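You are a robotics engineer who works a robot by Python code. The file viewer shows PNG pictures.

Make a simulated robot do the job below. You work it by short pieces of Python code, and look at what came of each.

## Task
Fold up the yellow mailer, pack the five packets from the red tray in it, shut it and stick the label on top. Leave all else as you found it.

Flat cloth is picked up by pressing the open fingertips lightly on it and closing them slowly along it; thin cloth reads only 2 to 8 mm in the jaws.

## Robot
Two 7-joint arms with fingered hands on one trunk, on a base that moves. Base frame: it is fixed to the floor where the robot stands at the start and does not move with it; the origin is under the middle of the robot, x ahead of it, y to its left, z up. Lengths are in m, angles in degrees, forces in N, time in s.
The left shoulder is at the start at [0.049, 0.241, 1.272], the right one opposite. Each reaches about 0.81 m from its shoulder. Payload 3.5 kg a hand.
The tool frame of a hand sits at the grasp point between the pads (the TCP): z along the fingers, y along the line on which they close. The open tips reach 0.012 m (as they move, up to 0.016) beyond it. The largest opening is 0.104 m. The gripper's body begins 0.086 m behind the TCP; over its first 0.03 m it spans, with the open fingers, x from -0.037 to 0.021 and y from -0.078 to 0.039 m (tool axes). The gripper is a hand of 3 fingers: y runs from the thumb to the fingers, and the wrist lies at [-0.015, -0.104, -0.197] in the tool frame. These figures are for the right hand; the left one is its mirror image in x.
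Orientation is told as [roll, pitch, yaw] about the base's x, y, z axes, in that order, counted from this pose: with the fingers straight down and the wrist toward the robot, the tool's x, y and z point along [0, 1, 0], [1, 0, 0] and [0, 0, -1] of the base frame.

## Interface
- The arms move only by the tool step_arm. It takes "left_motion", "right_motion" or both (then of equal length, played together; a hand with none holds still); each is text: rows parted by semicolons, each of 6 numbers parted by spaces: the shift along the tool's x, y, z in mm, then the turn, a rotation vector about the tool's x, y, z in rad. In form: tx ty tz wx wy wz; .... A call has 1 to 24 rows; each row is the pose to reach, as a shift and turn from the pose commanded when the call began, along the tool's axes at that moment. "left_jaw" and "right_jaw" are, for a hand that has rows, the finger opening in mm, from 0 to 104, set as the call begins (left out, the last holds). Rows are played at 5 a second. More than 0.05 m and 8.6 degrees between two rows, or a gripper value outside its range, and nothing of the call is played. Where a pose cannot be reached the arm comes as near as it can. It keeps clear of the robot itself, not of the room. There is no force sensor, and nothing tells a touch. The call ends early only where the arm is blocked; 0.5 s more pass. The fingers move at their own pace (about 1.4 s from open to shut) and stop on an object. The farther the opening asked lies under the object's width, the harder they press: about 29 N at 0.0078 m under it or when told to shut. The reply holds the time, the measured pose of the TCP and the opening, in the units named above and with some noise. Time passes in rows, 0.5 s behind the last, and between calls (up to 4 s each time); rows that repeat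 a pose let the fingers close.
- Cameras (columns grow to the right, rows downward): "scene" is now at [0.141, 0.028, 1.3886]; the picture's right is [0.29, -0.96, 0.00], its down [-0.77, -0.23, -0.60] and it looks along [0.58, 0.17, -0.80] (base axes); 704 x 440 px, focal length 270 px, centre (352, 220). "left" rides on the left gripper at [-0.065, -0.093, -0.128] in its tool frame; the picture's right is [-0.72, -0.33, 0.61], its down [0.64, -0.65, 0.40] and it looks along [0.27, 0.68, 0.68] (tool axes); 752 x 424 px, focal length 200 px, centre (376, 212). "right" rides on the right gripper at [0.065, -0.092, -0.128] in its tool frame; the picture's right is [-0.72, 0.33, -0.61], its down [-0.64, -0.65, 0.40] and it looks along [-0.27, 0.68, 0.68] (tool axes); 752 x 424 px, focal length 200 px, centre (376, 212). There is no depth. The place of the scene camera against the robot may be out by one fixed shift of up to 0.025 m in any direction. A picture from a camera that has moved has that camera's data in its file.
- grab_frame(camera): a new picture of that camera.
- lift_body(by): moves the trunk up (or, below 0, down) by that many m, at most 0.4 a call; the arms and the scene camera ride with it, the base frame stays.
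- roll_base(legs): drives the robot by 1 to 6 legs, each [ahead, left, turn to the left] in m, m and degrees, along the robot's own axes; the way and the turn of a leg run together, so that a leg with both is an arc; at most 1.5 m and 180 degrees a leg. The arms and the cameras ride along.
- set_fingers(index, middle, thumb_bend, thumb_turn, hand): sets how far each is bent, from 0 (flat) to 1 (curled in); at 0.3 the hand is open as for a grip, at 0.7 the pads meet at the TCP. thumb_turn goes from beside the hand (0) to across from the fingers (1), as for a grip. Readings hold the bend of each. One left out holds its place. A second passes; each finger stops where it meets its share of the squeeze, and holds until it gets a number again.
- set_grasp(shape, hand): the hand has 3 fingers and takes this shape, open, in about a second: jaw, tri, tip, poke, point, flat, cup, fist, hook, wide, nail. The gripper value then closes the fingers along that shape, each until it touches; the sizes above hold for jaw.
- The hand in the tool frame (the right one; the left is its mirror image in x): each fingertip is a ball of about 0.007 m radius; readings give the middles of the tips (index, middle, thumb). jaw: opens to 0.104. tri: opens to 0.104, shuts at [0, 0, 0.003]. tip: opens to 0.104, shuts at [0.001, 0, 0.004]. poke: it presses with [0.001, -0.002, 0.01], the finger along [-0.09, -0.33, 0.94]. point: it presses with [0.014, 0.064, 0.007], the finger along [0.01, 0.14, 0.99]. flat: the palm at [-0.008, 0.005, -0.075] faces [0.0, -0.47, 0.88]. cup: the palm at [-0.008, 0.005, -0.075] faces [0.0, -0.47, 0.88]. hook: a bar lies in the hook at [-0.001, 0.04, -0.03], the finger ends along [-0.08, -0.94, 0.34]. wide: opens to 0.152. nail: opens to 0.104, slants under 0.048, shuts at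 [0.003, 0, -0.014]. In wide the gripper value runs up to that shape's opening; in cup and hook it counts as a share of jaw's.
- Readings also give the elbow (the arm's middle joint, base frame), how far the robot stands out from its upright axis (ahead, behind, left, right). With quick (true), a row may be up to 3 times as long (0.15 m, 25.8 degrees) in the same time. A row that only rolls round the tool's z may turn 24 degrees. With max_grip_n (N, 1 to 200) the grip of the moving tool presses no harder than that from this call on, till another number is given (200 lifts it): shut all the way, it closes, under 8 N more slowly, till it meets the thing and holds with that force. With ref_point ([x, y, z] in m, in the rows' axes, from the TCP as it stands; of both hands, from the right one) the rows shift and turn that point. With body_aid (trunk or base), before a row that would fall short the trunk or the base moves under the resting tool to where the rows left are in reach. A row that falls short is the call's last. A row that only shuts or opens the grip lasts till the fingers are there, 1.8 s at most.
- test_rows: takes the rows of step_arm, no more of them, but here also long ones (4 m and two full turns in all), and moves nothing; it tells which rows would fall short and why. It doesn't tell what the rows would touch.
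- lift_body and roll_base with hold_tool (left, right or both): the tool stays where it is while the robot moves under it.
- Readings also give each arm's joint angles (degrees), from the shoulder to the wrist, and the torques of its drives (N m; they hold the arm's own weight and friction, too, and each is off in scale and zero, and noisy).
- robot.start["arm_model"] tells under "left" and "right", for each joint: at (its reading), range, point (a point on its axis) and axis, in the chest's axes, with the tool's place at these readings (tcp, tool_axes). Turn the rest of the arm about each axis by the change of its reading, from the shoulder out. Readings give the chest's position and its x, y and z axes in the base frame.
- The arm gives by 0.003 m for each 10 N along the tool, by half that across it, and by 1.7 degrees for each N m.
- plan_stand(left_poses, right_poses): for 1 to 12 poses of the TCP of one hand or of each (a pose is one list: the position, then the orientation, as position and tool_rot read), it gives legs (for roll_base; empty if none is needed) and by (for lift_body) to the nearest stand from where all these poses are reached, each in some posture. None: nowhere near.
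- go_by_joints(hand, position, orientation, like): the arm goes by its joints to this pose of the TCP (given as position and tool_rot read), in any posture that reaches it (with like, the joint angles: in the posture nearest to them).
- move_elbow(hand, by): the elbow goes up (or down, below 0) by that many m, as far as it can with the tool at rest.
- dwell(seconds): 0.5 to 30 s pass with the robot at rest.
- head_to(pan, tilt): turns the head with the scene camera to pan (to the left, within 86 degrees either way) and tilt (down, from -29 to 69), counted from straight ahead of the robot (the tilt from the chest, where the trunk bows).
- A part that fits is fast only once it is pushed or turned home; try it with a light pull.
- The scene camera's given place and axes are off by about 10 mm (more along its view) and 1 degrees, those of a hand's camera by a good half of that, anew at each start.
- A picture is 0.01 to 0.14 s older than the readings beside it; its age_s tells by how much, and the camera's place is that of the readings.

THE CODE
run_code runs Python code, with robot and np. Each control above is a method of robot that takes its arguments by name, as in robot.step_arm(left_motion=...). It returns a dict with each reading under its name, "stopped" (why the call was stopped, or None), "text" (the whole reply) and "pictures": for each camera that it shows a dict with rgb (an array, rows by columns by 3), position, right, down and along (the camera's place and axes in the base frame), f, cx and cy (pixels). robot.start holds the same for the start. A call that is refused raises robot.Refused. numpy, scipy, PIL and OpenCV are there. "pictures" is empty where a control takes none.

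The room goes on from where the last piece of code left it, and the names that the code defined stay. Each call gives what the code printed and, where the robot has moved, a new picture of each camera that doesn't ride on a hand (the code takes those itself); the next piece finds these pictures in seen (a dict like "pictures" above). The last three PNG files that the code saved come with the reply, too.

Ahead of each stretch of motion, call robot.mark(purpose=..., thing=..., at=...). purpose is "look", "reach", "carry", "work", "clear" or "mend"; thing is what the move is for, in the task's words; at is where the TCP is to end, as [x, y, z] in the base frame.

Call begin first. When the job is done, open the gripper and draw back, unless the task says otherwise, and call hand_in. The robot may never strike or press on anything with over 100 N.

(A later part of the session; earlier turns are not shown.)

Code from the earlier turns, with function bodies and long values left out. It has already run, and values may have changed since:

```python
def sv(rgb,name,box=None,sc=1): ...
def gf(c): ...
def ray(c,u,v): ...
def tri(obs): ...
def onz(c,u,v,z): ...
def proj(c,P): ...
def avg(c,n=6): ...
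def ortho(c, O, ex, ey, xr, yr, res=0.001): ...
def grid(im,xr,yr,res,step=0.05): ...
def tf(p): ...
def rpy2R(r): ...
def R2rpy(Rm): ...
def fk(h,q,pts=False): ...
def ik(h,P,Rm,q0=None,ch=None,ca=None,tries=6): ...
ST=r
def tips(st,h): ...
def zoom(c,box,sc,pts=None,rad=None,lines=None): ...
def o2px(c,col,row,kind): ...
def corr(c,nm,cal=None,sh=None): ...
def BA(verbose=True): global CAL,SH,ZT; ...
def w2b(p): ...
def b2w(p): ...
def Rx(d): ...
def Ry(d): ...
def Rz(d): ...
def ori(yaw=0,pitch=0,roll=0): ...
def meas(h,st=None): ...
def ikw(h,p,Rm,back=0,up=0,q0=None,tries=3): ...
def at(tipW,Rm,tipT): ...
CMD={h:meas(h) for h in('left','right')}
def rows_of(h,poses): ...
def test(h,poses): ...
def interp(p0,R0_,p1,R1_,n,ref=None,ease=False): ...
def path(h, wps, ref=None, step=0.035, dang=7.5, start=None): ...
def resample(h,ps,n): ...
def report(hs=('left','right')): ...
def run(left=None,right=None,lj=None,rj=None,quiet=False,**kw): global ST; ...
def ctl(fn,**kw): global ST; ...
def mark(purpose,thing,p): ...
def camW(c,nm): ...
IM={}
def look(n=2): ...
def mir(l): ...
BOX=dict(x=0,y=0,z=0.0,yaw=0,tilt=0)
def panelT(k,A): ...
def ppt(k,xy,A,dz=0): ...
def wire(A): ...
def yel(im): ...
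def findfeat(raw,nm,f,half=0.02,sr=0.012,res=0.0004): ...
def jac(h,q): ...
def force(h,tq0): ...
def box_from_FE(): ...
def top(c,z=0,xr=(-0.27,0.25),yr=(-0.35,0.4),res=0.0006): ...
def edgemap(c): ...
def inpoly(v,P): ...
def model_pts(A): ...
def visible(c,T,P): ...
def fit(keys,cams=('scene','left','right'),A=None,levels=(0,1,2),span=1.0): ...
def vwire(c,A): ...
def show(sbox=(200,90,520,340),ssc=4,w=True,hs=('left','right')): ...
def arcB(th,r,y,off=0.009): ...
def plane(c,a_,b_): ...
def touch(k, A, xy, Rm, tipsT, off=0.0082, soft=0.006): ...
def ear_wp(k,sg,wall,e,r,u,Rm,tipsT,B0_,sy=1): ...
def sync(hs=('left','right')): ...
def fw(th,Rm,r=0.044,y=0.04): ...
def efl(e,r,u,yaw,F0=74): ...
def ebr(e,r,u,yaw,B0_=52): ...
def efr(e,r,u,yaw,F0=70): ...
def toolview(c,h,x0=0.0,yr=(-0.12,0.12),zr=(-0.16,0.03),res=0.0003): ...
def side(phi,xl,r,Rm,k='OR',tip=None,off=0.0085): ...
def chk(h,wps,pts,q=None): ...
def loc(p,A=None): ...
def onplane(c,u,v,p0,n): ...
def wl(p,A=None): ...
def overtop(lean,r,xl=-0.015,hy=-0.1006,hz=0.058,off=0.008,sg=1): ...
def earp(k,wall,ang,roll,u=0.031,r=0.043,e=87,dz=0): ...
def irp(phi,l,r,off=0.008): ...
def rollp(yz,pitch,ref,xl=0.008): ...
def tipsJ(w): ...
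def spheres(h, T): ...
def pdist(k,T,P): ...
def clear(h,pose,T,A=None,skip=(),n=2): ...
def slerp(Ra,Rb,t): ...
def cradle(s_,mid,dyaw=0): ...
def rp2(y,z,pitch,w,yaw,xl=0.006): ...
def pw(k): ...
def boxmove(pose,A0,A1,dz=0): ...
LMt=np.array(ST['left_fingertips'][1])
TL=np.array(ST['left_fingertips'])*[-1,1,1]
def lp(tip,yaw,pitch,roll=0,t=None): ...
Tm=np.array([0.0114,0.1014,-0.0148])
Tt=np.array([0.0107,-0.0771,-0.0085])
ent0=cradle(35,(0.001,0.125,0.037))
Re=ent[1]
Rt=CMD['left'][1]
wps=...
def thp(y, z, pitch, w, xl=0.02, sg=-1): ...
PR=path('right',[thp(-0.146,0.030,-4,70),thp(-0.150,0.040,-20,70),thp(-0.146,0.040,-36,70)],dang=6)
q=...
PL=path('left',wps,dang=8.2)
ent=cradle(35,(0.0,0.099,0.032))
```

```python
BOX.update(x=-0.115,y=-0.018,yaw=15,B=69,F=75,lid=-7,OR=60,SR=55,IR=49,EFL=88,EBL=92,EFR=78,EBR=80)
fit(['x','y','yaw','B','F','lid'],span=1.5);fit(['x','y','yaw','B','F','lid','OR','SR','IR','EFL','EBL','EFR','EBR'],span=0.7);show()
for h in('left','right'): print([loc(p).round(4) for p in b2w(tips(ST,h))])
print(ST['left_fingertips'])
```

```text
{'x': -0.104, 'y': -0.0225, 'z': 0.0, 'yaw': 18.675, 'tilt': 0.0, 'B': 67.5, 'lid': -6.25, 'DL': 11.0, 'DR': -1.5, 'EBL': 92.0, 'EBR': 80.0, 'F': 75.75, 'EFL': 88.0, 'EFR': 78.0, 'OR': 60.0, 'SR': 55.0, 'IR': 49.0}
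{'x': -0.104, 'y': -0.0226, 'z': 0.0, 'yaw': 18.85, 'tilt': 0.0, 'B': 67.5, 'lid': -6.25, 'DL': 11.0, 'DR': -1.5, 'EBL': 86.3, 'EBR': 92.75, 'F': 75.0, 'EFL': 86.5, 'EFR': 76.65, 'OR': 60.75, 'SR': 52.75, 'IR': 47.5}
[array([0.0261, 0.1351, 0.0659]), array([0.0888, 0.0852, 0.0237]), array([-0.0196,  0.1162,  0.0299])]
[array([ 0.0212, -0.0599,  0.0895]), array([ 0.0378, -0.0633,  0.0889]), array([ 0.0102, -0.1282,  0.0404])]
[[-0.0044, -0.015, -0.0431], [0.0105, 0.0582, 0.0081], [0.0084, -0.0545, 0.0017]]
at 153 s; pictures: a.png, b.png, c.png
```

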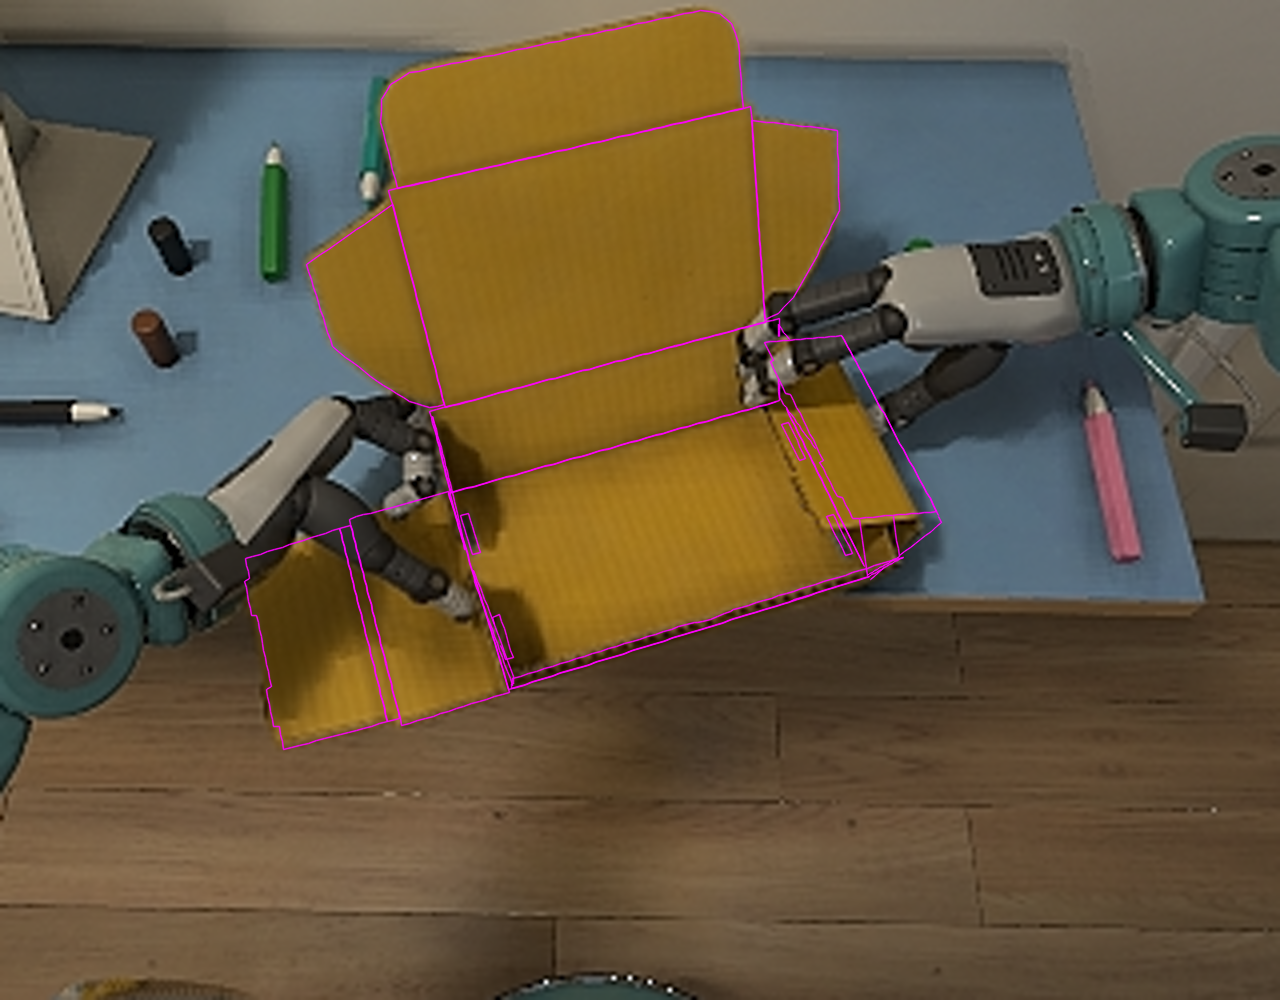

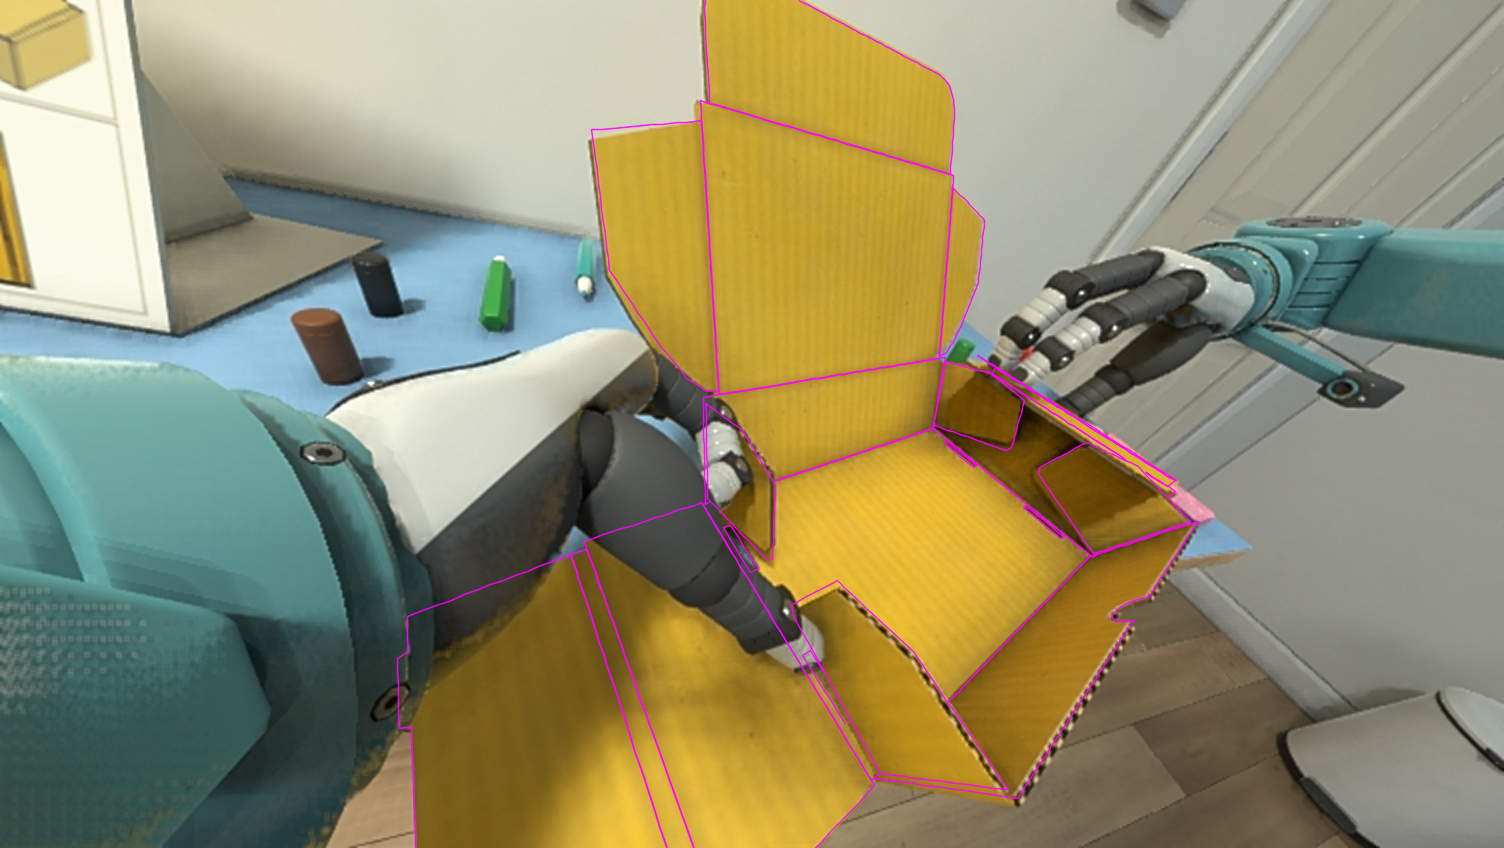

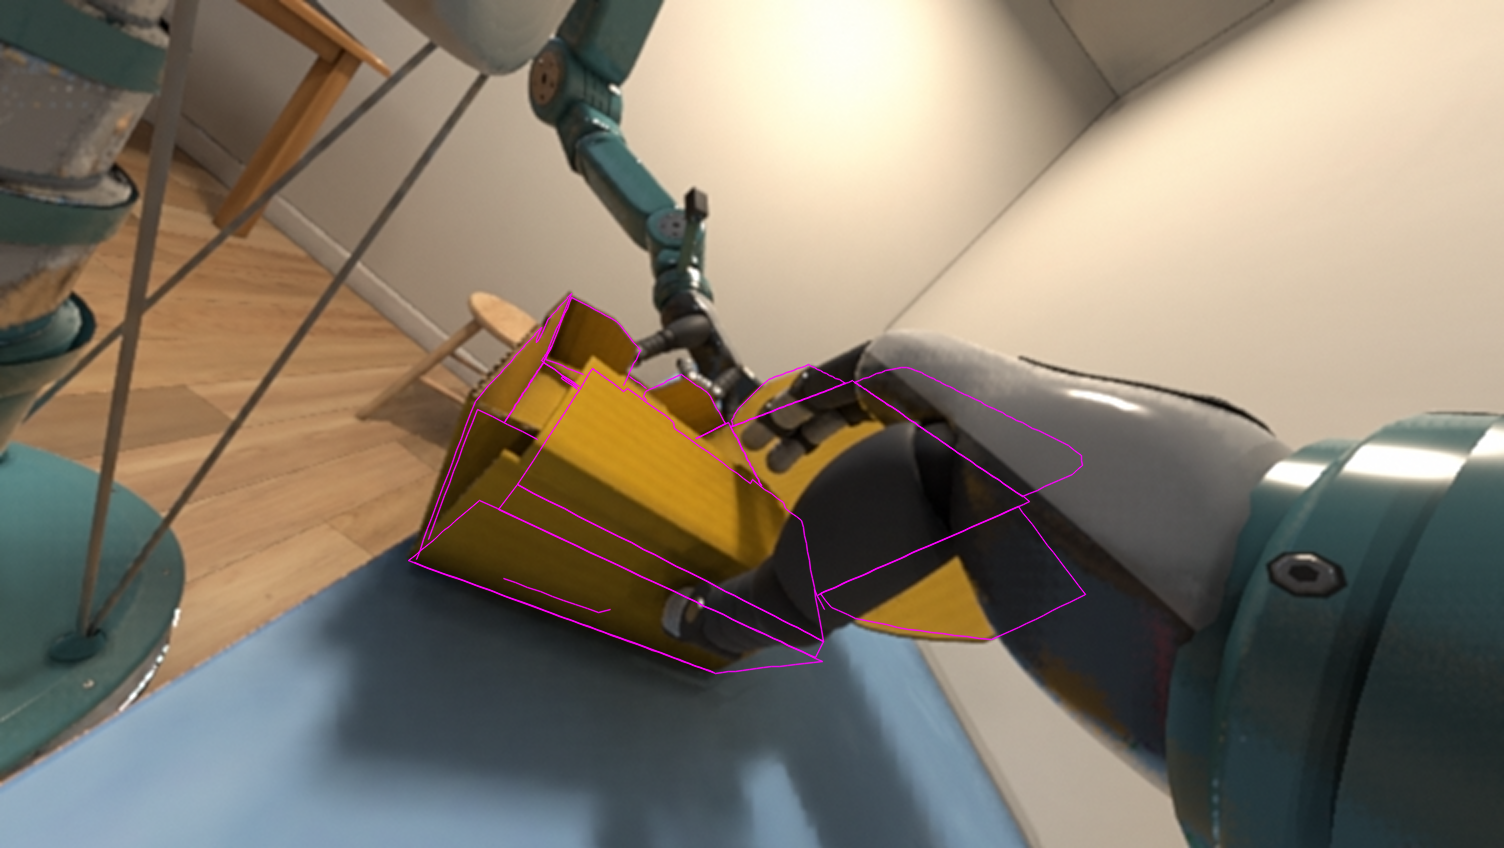

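```python
mark('mend','long walls of the mailer',CMD['left'][0])
ctl('set_fingers',middle=0.04,thumb_bend=0.0,hand='left');report(('left',))
look();BOX.update(OR=66,y=-0.019)
fit(['x','y','yaw','B','F','lid','OR'],span=1.3);fit(['x','y','yaw','B','F','lid','OR','SR','IR','EFL','EBL','EFR','EBR'],span=0.7);show()
for h in('left','right'): print([loc(p).round(4) for p in b2w(tips(ST,h))])
print(ST['left_fingertips'])
```

```text
left p [-0.1054  0.0824  0.0375] err mm [ 2.8 -3.2  3. ] deg [ 0.1 -0.1  0.1] w 0.0577 bend [0.92, 0.06, 0.02, 1.0] 
   q [0.4, 24.6, -26.2, 99.7, 51.4, -26.7, 31.6] tq [3.63, 1.86, 2.52, 5.9, 0.25, 0.49, 0.02] 
   tips [[-0.1229, 0.1138, 0.066], [-0.0101, 0.1026, 0.0357], [-0.1824, 0.0873, 0.0336]]
{'x': -0.104, 'y': -0.0211, 'z': 0.0, 'yaw': 19.025, 'tilt': 0.0, 'B': 67.5, 'lid': -7.0, 'DL': 11.0, 'DR': -1.5, 'EBL': 86.3, 'EBR': 92.75, 'F': 74.25, 'EFL': 86.5, 'EFR': 76.65, 'OR': 68.85, 'SR': 52.75, 'IR': 47.5}
{'x': -0.104, 'y': -0.0211, 'z': 0.0, 'yaw': 19.025, 'tilt': 0.0, 'B': 67.5, 'lid': -7.0, 'DL': 11.0, 'DR': -1.5, 'EBL': 87.65, 'EBR': 86.9, 'F': 74.25, 'EFL': 80.2, 'EFR': 76.05, 'OR': 68.4, 'SR': 51.25, 'IR': 45.4}
[array([0.0261, 0.1337, 0.066 ]), array([0.129 , 0.0863, 0.0357]), array([-0.0388,  0.128 ,  0.0336])]
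[array([ 0.0205, -0.0613,  0.0896]), array([ 0.0372, -0.0648,  0.089 ]), array([ 0.0097, -0.1299,  0.0401])]
[[-0.0044, -0.015, -0.0431], [0.008, 0.0966, -0.0092], [0.01, -0.0763, -0.0068]]
at 154 s; pictures: scene, a.png, b.png, c.png
```

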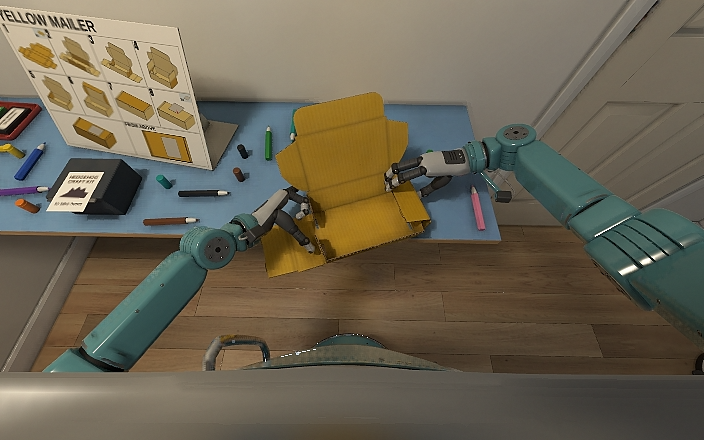

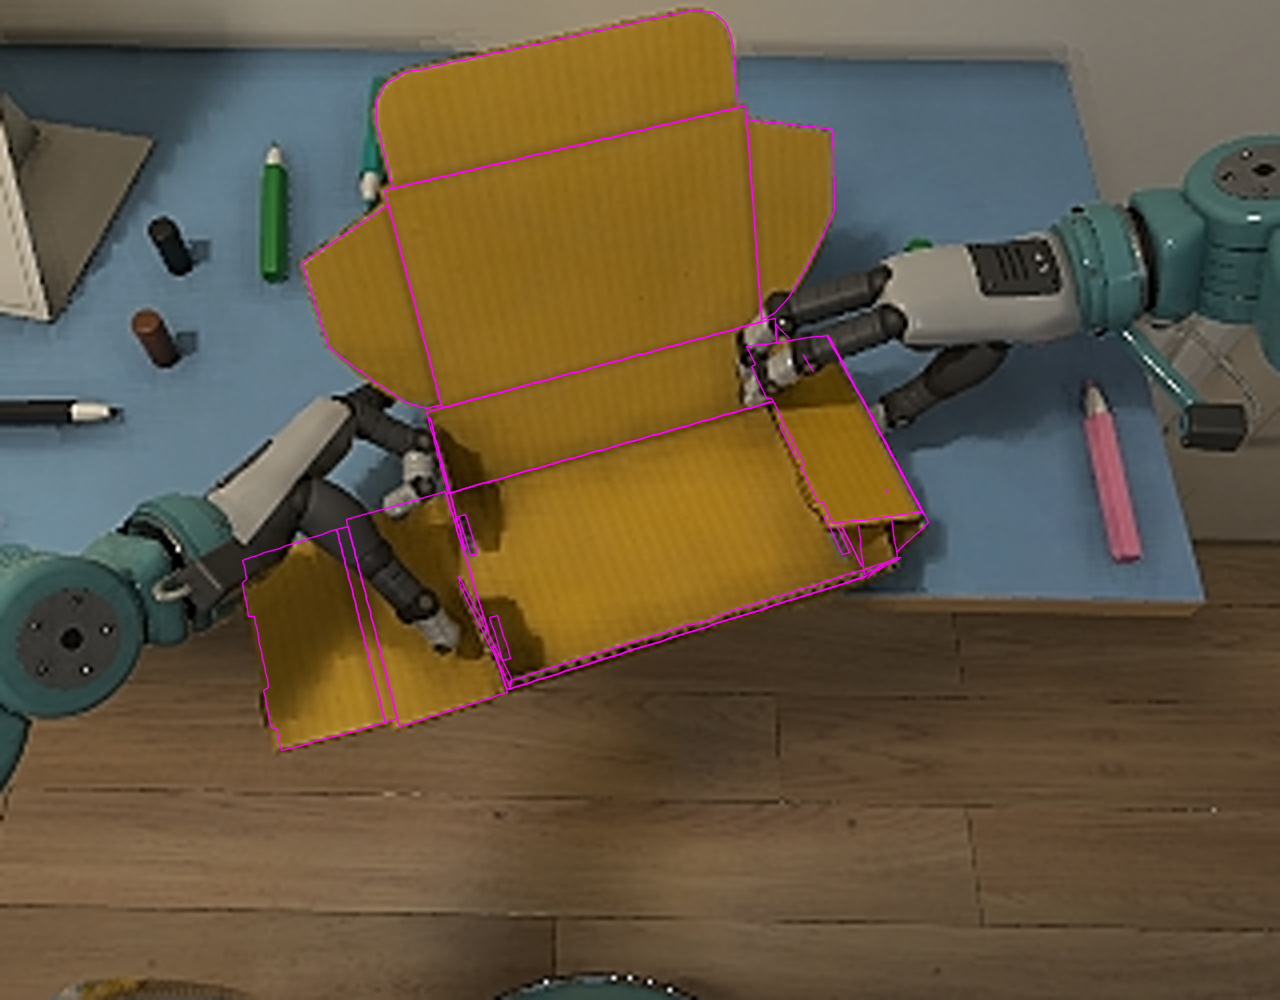

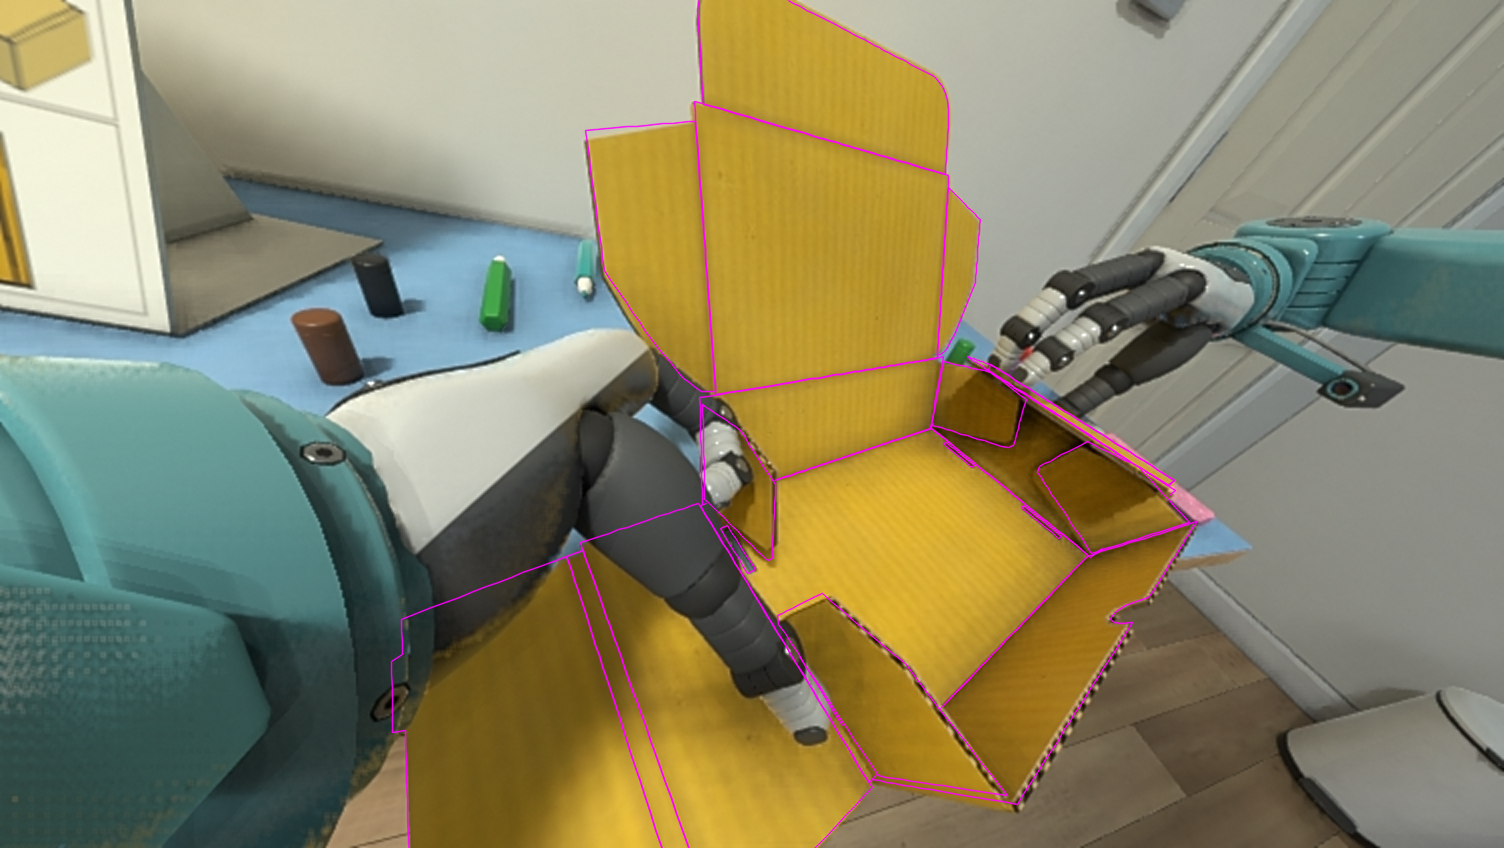

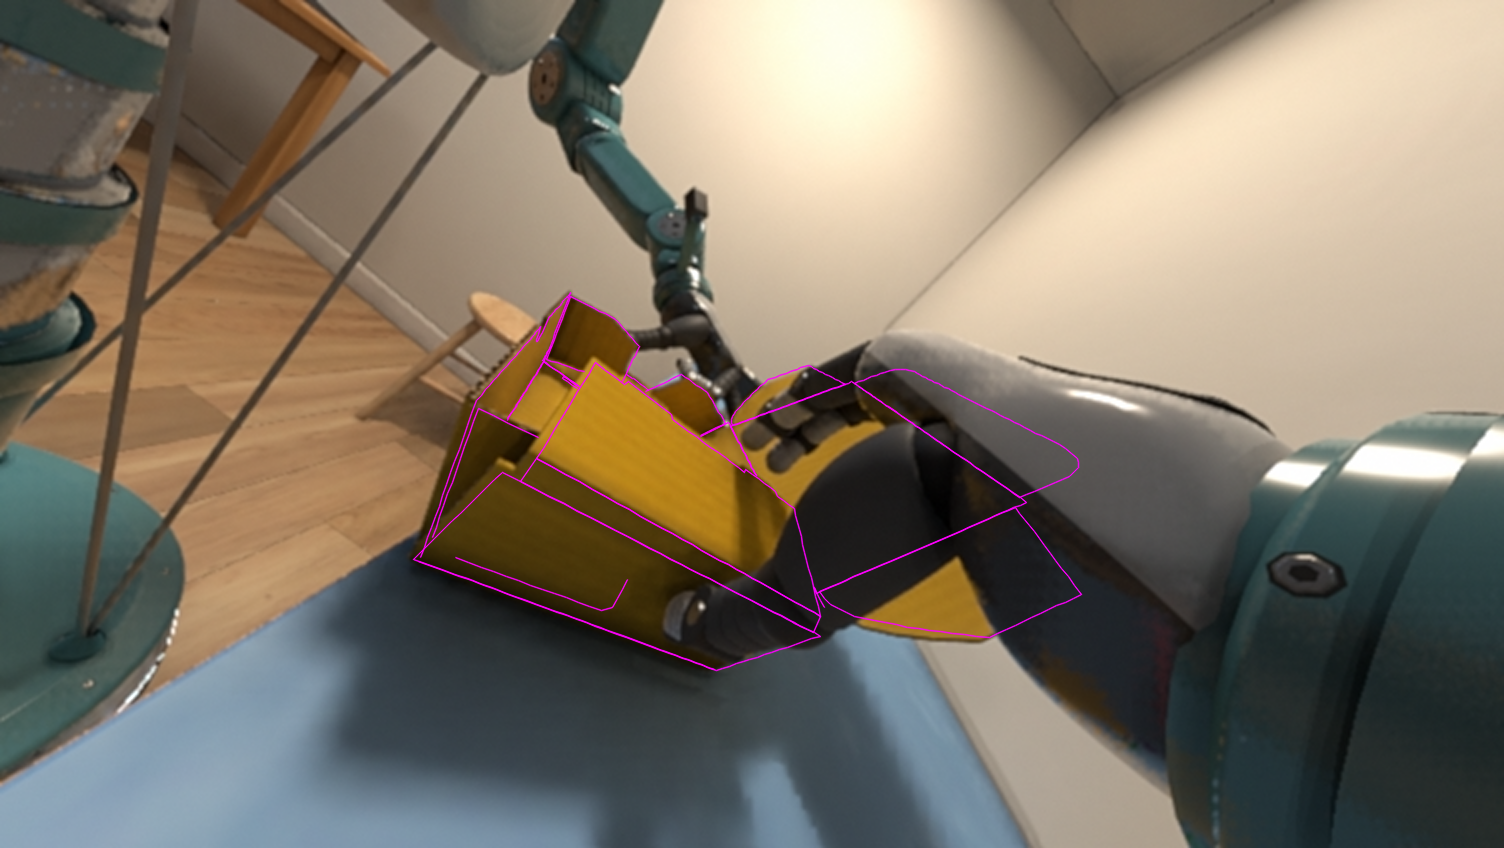

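```python
pL,RL_=meas('left')
for nm,(u,v) in dict(PIP=(359,207),DIP=(368,235),tip=(356,246)).items():
    o,d=ray(IM['left'],u,v);ot=RL_.T@(o-pL);dt=RL_.T@d
    for xx in(-0.005,-0.012):
        t=(xx-ot[0])/dt[0];P=ot+t*dt;print(nm,P.round(4),loc(pL+RL_@P).round(4))
sv(zoom(IM['scene'],(255,175,335,265),12,pts=b2w(tips(ST,'left')),rad=0.007,lines=vwire(IM['scene'],BOX)),'a.png')
sv(zoom(IM['right'],(270,130,400,240),8,pts=b2w(tips(ST,'left')),rad=0.007),'b.png')
sv(zoom(IM['left'],(290,150,440,290),7,pts=b2w(tips(ST,'left')),rad=0.007),'c.png')
```

```text
PIP [-0.005   0.0392 -0.0199] [0.0738 0.1016 0.0528]
PIP [-0.012   0.0228 -0.0334] [0.0597 0.1125 0.0664]
DIP [-0.005   0.0018 -0.0235] [0.0383 0.1137 0.0551]
DIP [-0.012  -0.01   -0.0366] [0.0285 0.1231 0.0684]
tip [-0.005  -0.0177 -0.0444] [0.0236 0.1351 0.0672]
tip [-0.012  -0.0273 -0.055 ] [0.0156 0.1419 0.0791]
at 154 s; pictures: a.png, b.png, c.png
```

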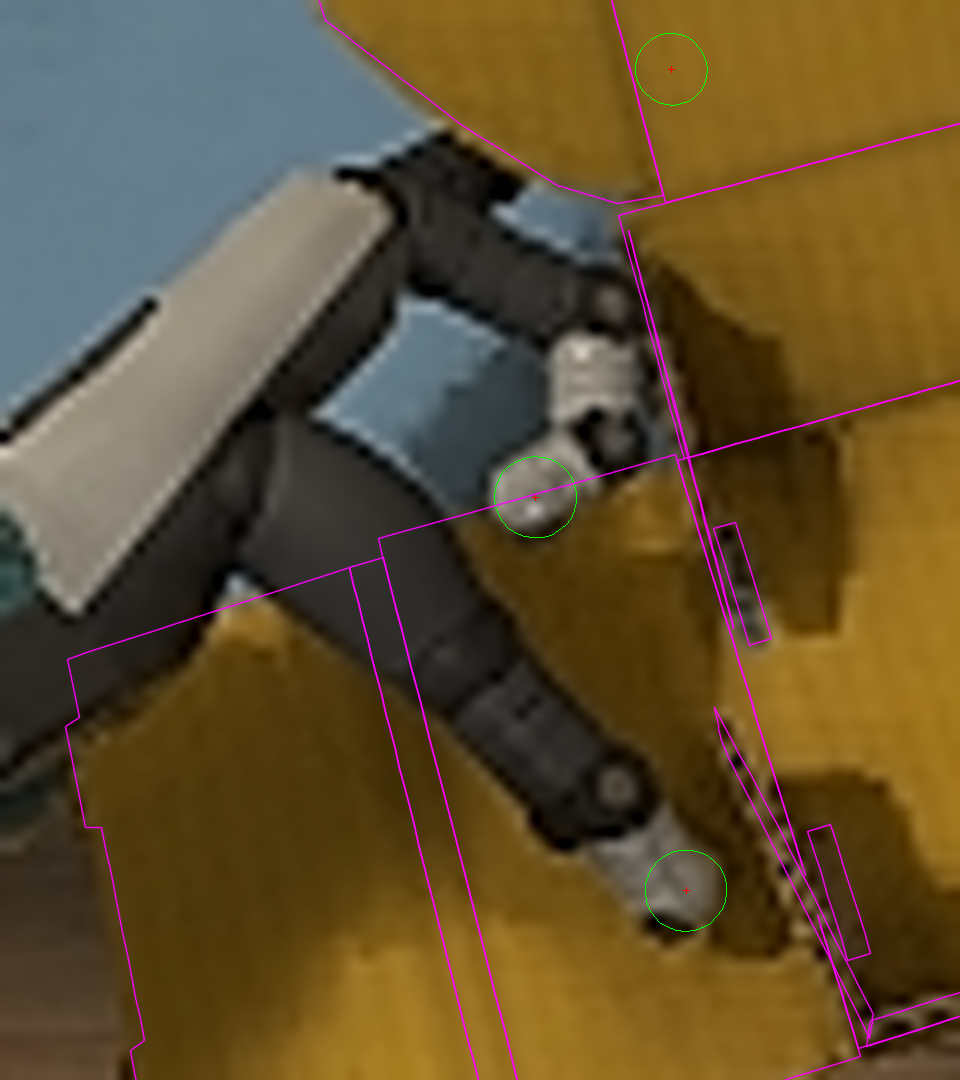

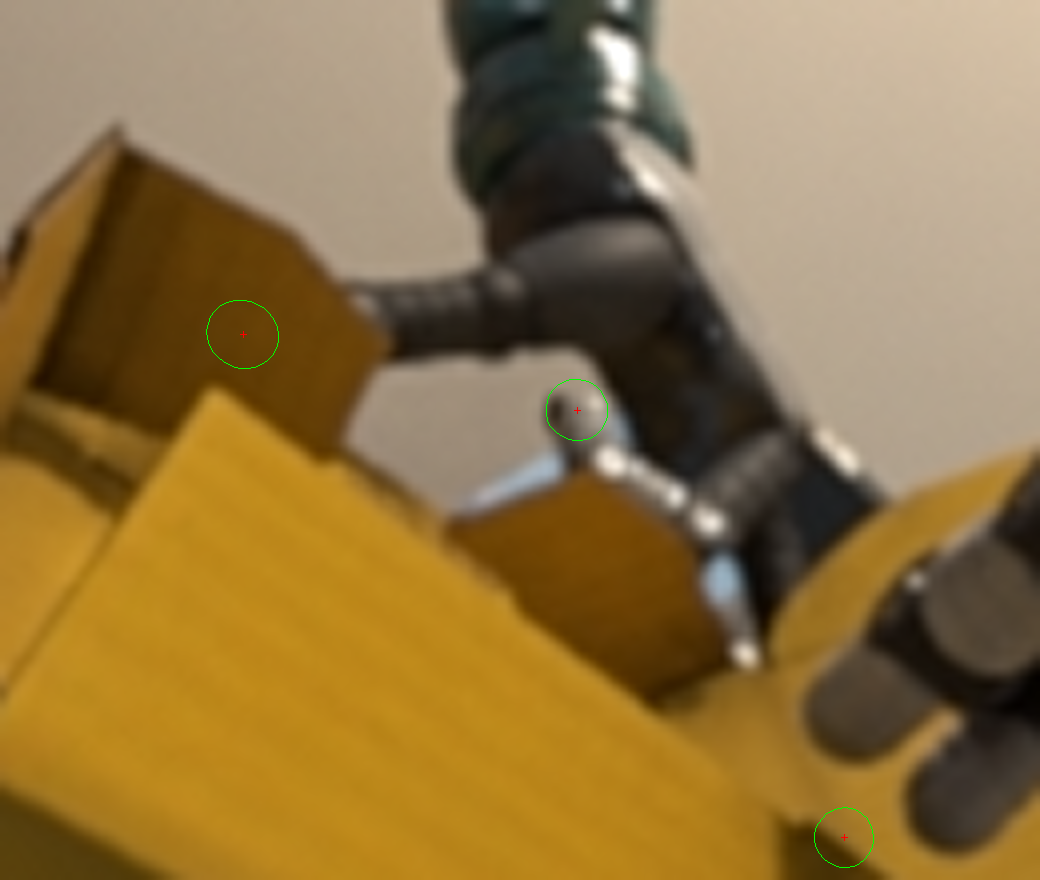

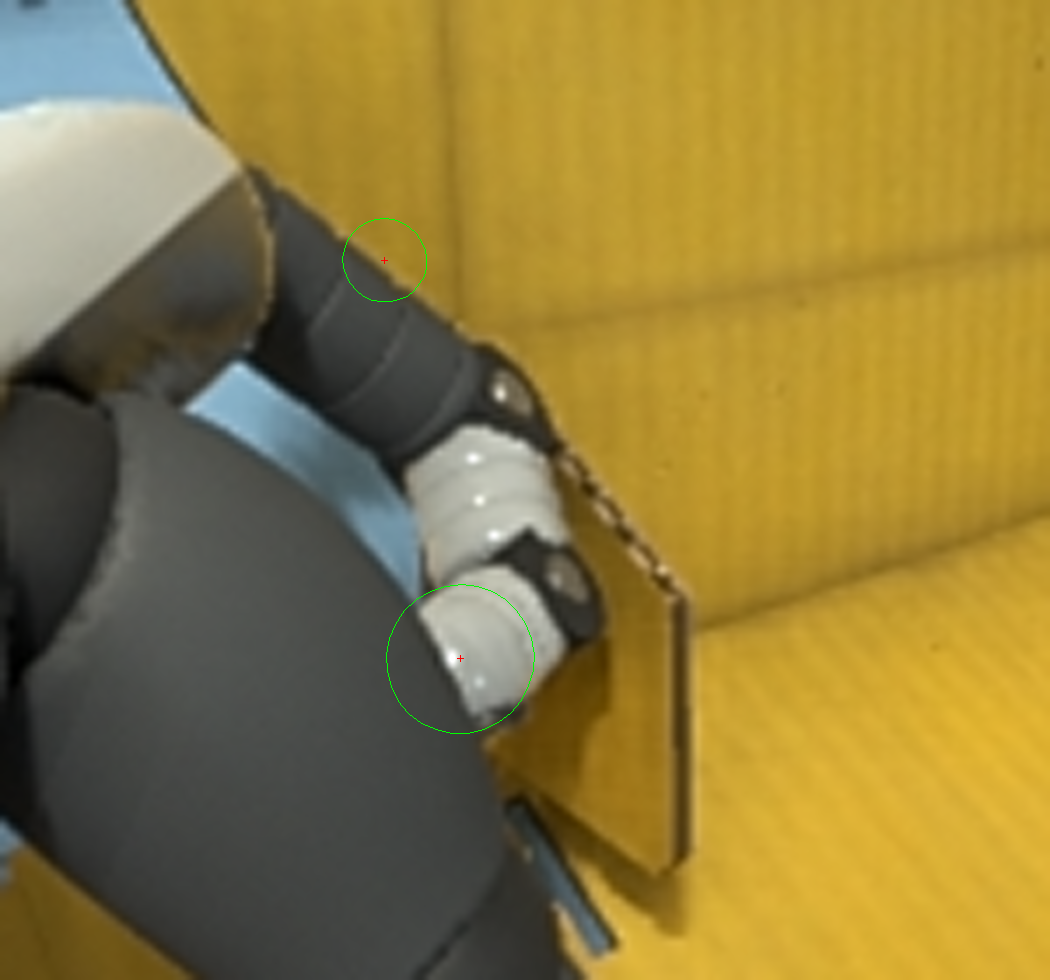

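```python
sync(('left',))
w1=cradle(35,(0.028,0.124,0.036),-9);w2=cradle(35,(0.003,0.128,0.034),1)
PL=path('left',[w1,w2],step=0.016,dang=5);q=None
for p in PL:
    e,q=ikw('left',p[0],p[1],q0=q)
    print('tip',loc(p[0]+p[1]@Tm).round(3),'th',loc(p[0]+p[1]@Tt).round(3),'kn',loc(p[0]+p[1]@[-0.006,0.024,-0.032]).round(3),round(e,1),q.round(0))
run(left=PL)
look();BOX.update(OR=62,y=-0.015,x=-0.106)
fit(['x','y','yaw','B','F','lid','OR'],span=1.3);fit(['x','y','yaw','B','F','lid','OR','SR','IR','EFL','EBL','EFR','EBR'],span=0.7);show()
for h in('left','right'): print([loc(p).round(4) for p in b2w(tips(ST,h))])
print(ST['left_fingertips'])
```

```text
tip [0.126 0.101 0.037] th [-0.05   0.133  0.035] kn [0.051 0.122 0.061] 0.0 [ -4.  23. -23. 103.  46. -27.  34.]
tip [0.116 0.111 0.037] th [-0.06   0.137  0.035] kn [0.041 0.129 0.062] 0.0 [ -8.  21. -21. 106.  43. -27.  35.]
tip [0.105 0.121 0.036] th [-0.074  0.131  0.034] kn [0.028 0.132 0.061] 0.0 [-14.  15. -17. 109.  34. -28.  37.]
tip [0.092 0.131 0.035] th [-0.086  0.125  0.033] kn [0.015 0.135 0.06 ] 0.0 [-19.   8. -14. 111.  28. -27.  38.]
t 155.7
left p [-0.1495  0.0864  0.0326] err mm [-0.3  4.5 -3.9] deg [-0.2  0.  -0.2] w 0.0577 bend [0.92, 0.03, 0.02, 1.0] 
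   q [-18.5, 9.7, -14.6, 110.2, 28.4, -25.7, 38.8] tq [1.01, 0.41, -0.17, 6.09, 0.21, 0.58, -0.03] 
   tips [[-0.1741, 0.1128, 0.0609], [-0.0591, 0.1369, 0.0315], [-0.2254, 0.0725, 0.0289]]
{'x': -0.1055, 'y': -0.0165, 'z': 0.0, 'yaw': 18.815, 'tilt': 0.0, 'B': 67.5, 'lid': -7.9, 'DL': 11.0, 'DR': -1.5, 'EBL': 87.65, 'EBR': 86.9, 'F': 74.25, 'EFL': 80.2, 'EFR': 76.05, 'OR': 65.15, 'SR': 51.25, 'IR': 45.4}
{'x': -0.107, 'y': -0.0166, 'z': 0.0, 'yaw': 18.5, 'tilt': 0.0, 'B': 66.0, 'lid': -6.4, 'DL': 11.0, 'DR': -1.5, 'EBL': 86.9, 'EBR': 88.4, 'F': 75.75, 'EFL': 80.8, 'EFR': 73.8, 'OR': 65.15, 'SR': 51.25, 'IR': 46.15}
[array([-0.0226,  0.144 ,  0.0609]), array([0.0942, 0.1303, 0.0315]), array([-0.084 ,  0.1221,  0.0289])]
[array([ 0.0227, -0.0664,  0.0896]), array([ 0.0393, -0.0698,  0.089 ]), array([ 0.0123, -0.1351,  0.0401])]
[[-0.0044, -0.015, -0.0431], [0.0108, 0.1019, -0.0152], [0.01, -0.0763, -0.0068]]
at 156 s; pictures: scene, a.png, b.png, c.png
```

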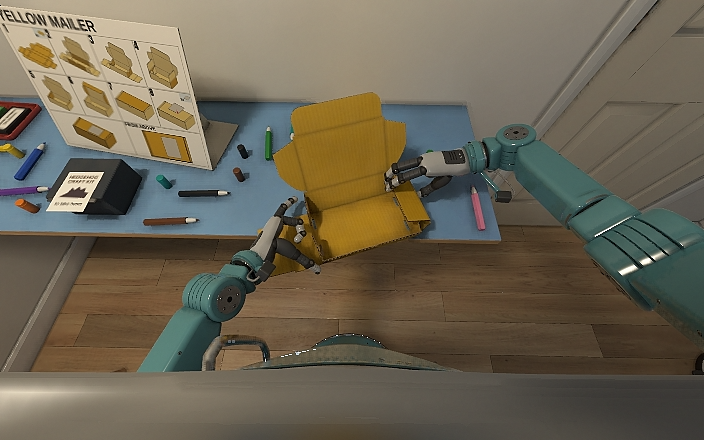

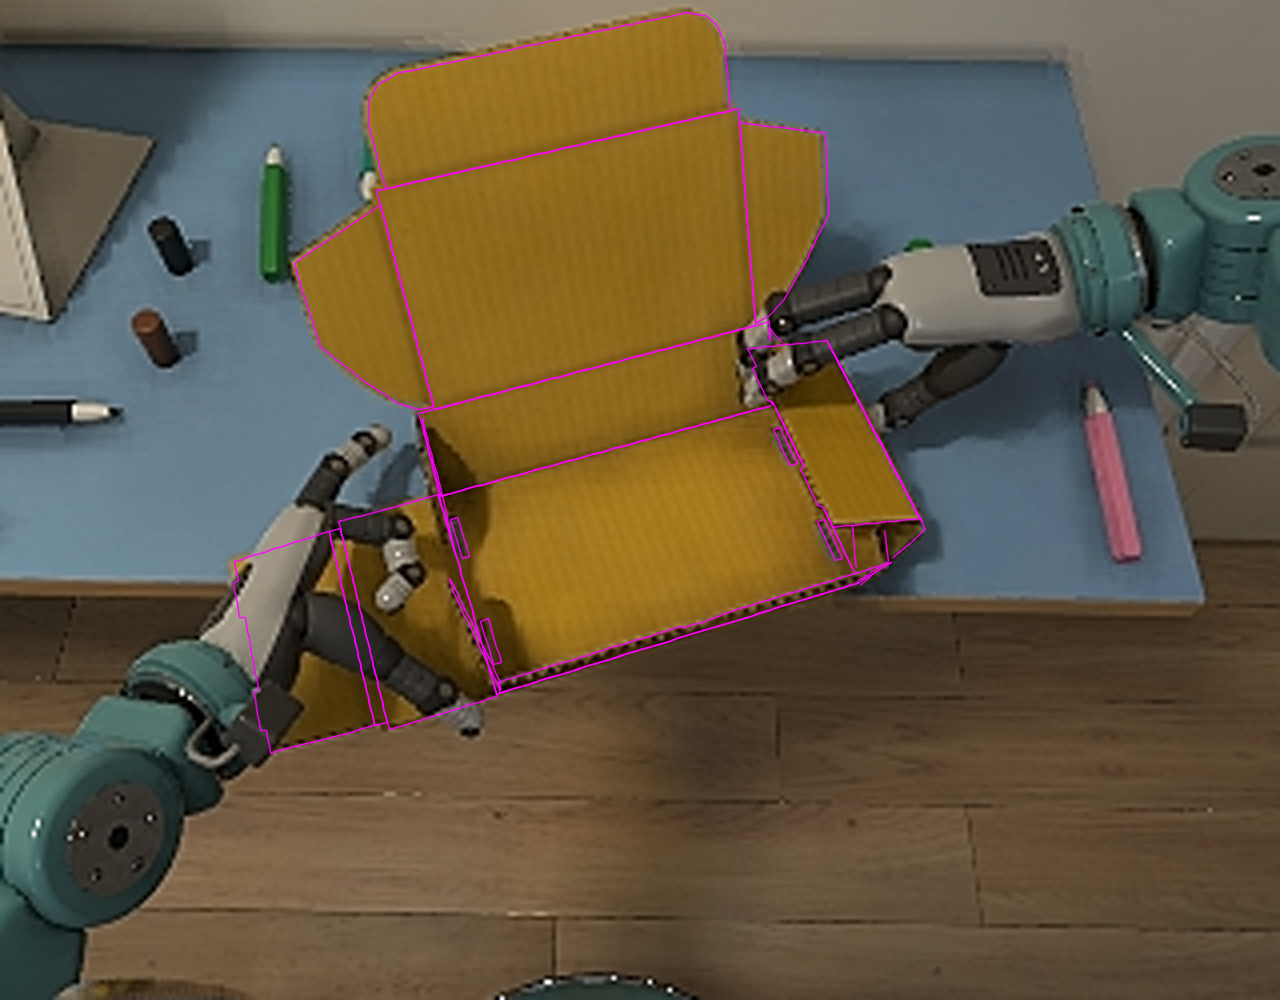

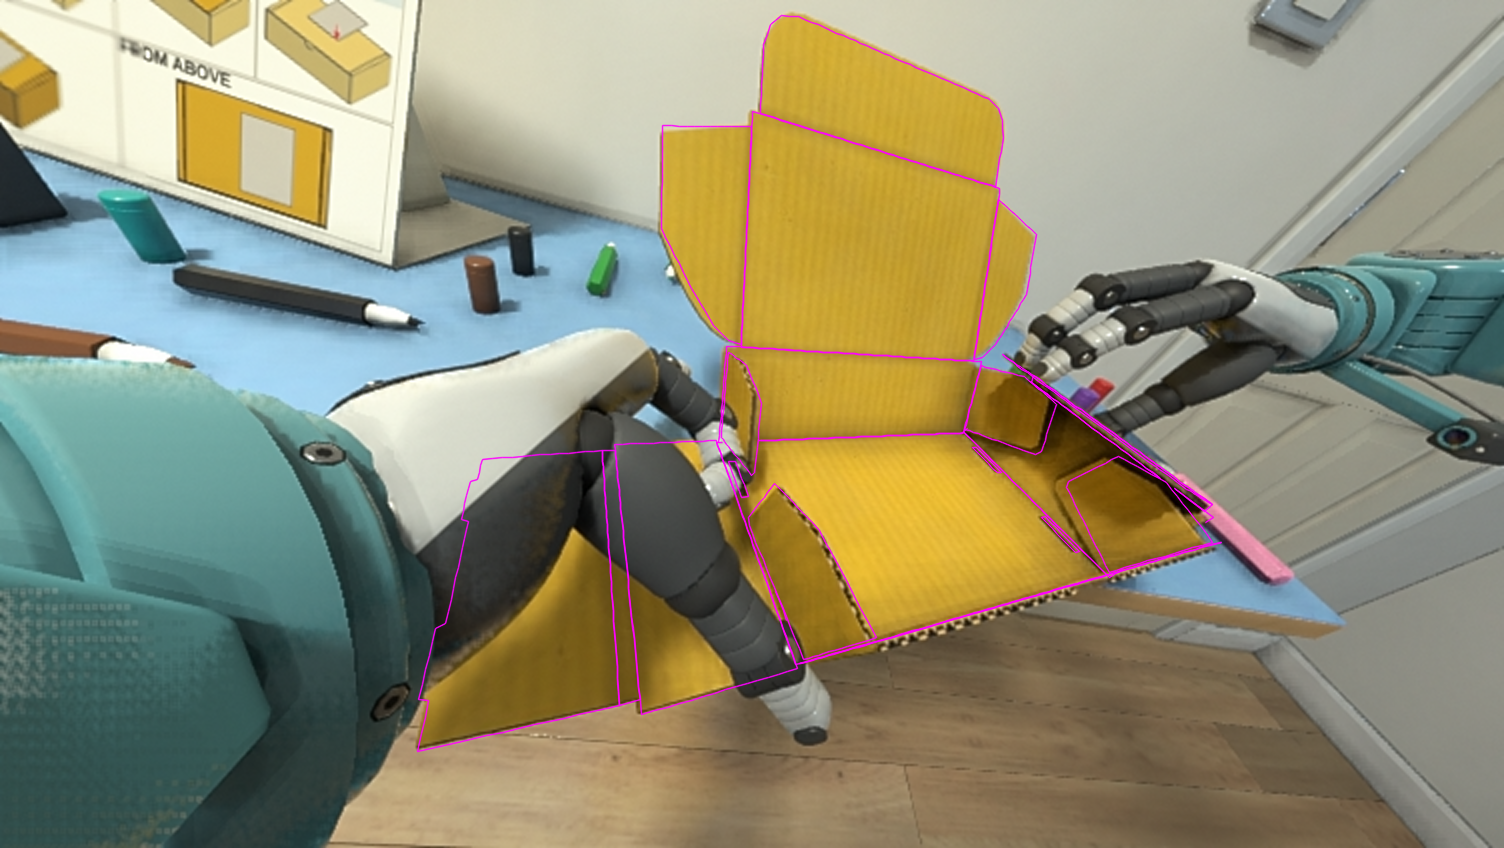

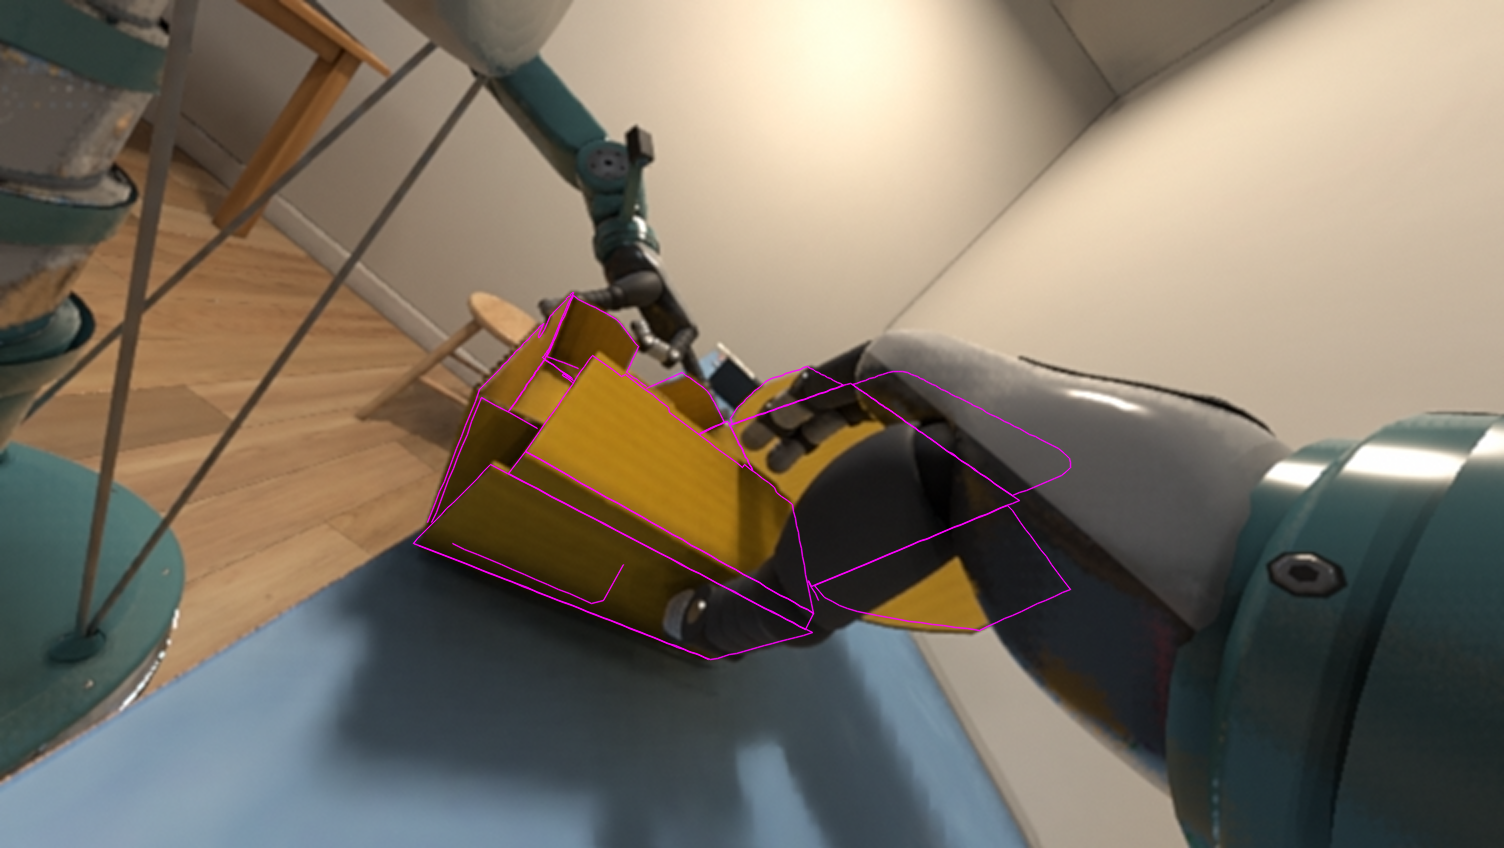

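```python
Rb_=panelT('base',BOX)[0]
eL=(CMD['left'][0]+Rb_@np.array([-0.0015,-0.033,0.001]),CMD['left'][1])
eR=(CMD['right'][0]+Rb_@np.array([0,0.006,0.0]),CMD['right'][1])
run(left=path('left',[eL],step=0.009),right=[CMD['right']]*2+path('right',[eR],step=0.003))
look();BOX.update(OR=74)
fit(['x','y','yaw','B','F','lid','OR'],span=1.3);fit(['x','y','yaw','B','F','lid','OR','SR','IR','EFL','EBL','EFR','EBR'],span=0.7);show()
for h in('left','right'): print([loc(p).round(4) for p in b2w(tips(ST,h))])
print(ST['left_fingertips'])
```

```text
t 157.0
left p [-0.1418  0.0522  0.034 ] err mm [-1.6  2.1 -3.5] deg [-0.1  0.  -0.3] w 0.059 bend [0.92, 0.04, 0.0, 1.0] 
   q [-16.8, 3.4, -15.9, 108.2, 23.2, -27.4, 38.2] tq [2.11, -1.21, -1.34, 6.95, 0.47, 0.64, 0.08] 
   tips [[-0.1652, 0.0799, 0.0622], [-0.0519, 0.1022, 0.0326], [-0.2212, 0.0398, 0.0315]]
right p [-0.0582 -0.1034  0.0669] err mm [-0.2 -0.7 -0.8] deg [-0.3  0.1 -0.1] w 0.0719 bend [0.43, 0.43, 0.42, 0.99] 
   q [42.2, 25.2, -42.6, 51.8, 118.5, -78.4, -102.7] tq [11.33, 1.05, 2.16, 4.57, 0.84, -0.29, 0.17] 
   tips [[-0.0672, -0.0681, 0.0882], [-0.0503, -0.0661, 0.0877], [-0.0537, -0.1376, 0.0386]]
{'x': -0.1019, 'y': -0.0259, 'z': 0.0, 'yaw': 20.67, 'tilt': 0.0, 'B': 64.5, 'lid': -4.15, 'DL': 11.0, 'DR': -1.5, 'EBL': 86.9, 'EBR': 88.4, 'F': 73.5, 'EFL': 80.8, 'EFR': 73.8, 'OR': 80.15, 'SR': 51.25, 'IR': 46.15}
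{'x': -0.1009, 'y': -0.0292, 'z': 0.0, 'yaw': 21.195, 'tilt': 0.0, 'B': 62.4, 'lid': -1.3, 'DL': 11.0, 'DR': -1.5, 'EBL': 87.8, 'EBR': 107.0, 'F': 74.1, 'EFL': 86.2, 'EFR': 79.5, 'OR': 82.85, 'SR': 56.95, 'IR': 44.65}
[array([-0.0206,  0.125 ,  0.0622]), array([0.0932, 0.1048, 0.0326]), array([-0.0872,  0.1078,  0.0315])]
[array([ 0.0174, -0.0485,  0.0882]), array([ 0.0338, -0.0527,  0.0877]), array([ 0.0048, -0.1181,  0.0386])]
[[-0.0037, -0.0136, -0.0437], [0.011, 0.1012, -0.0149], [0.0104, -0.0792, -0.0094]]
at 157 s; pictures: scene, a.png, b.png, c.png
```

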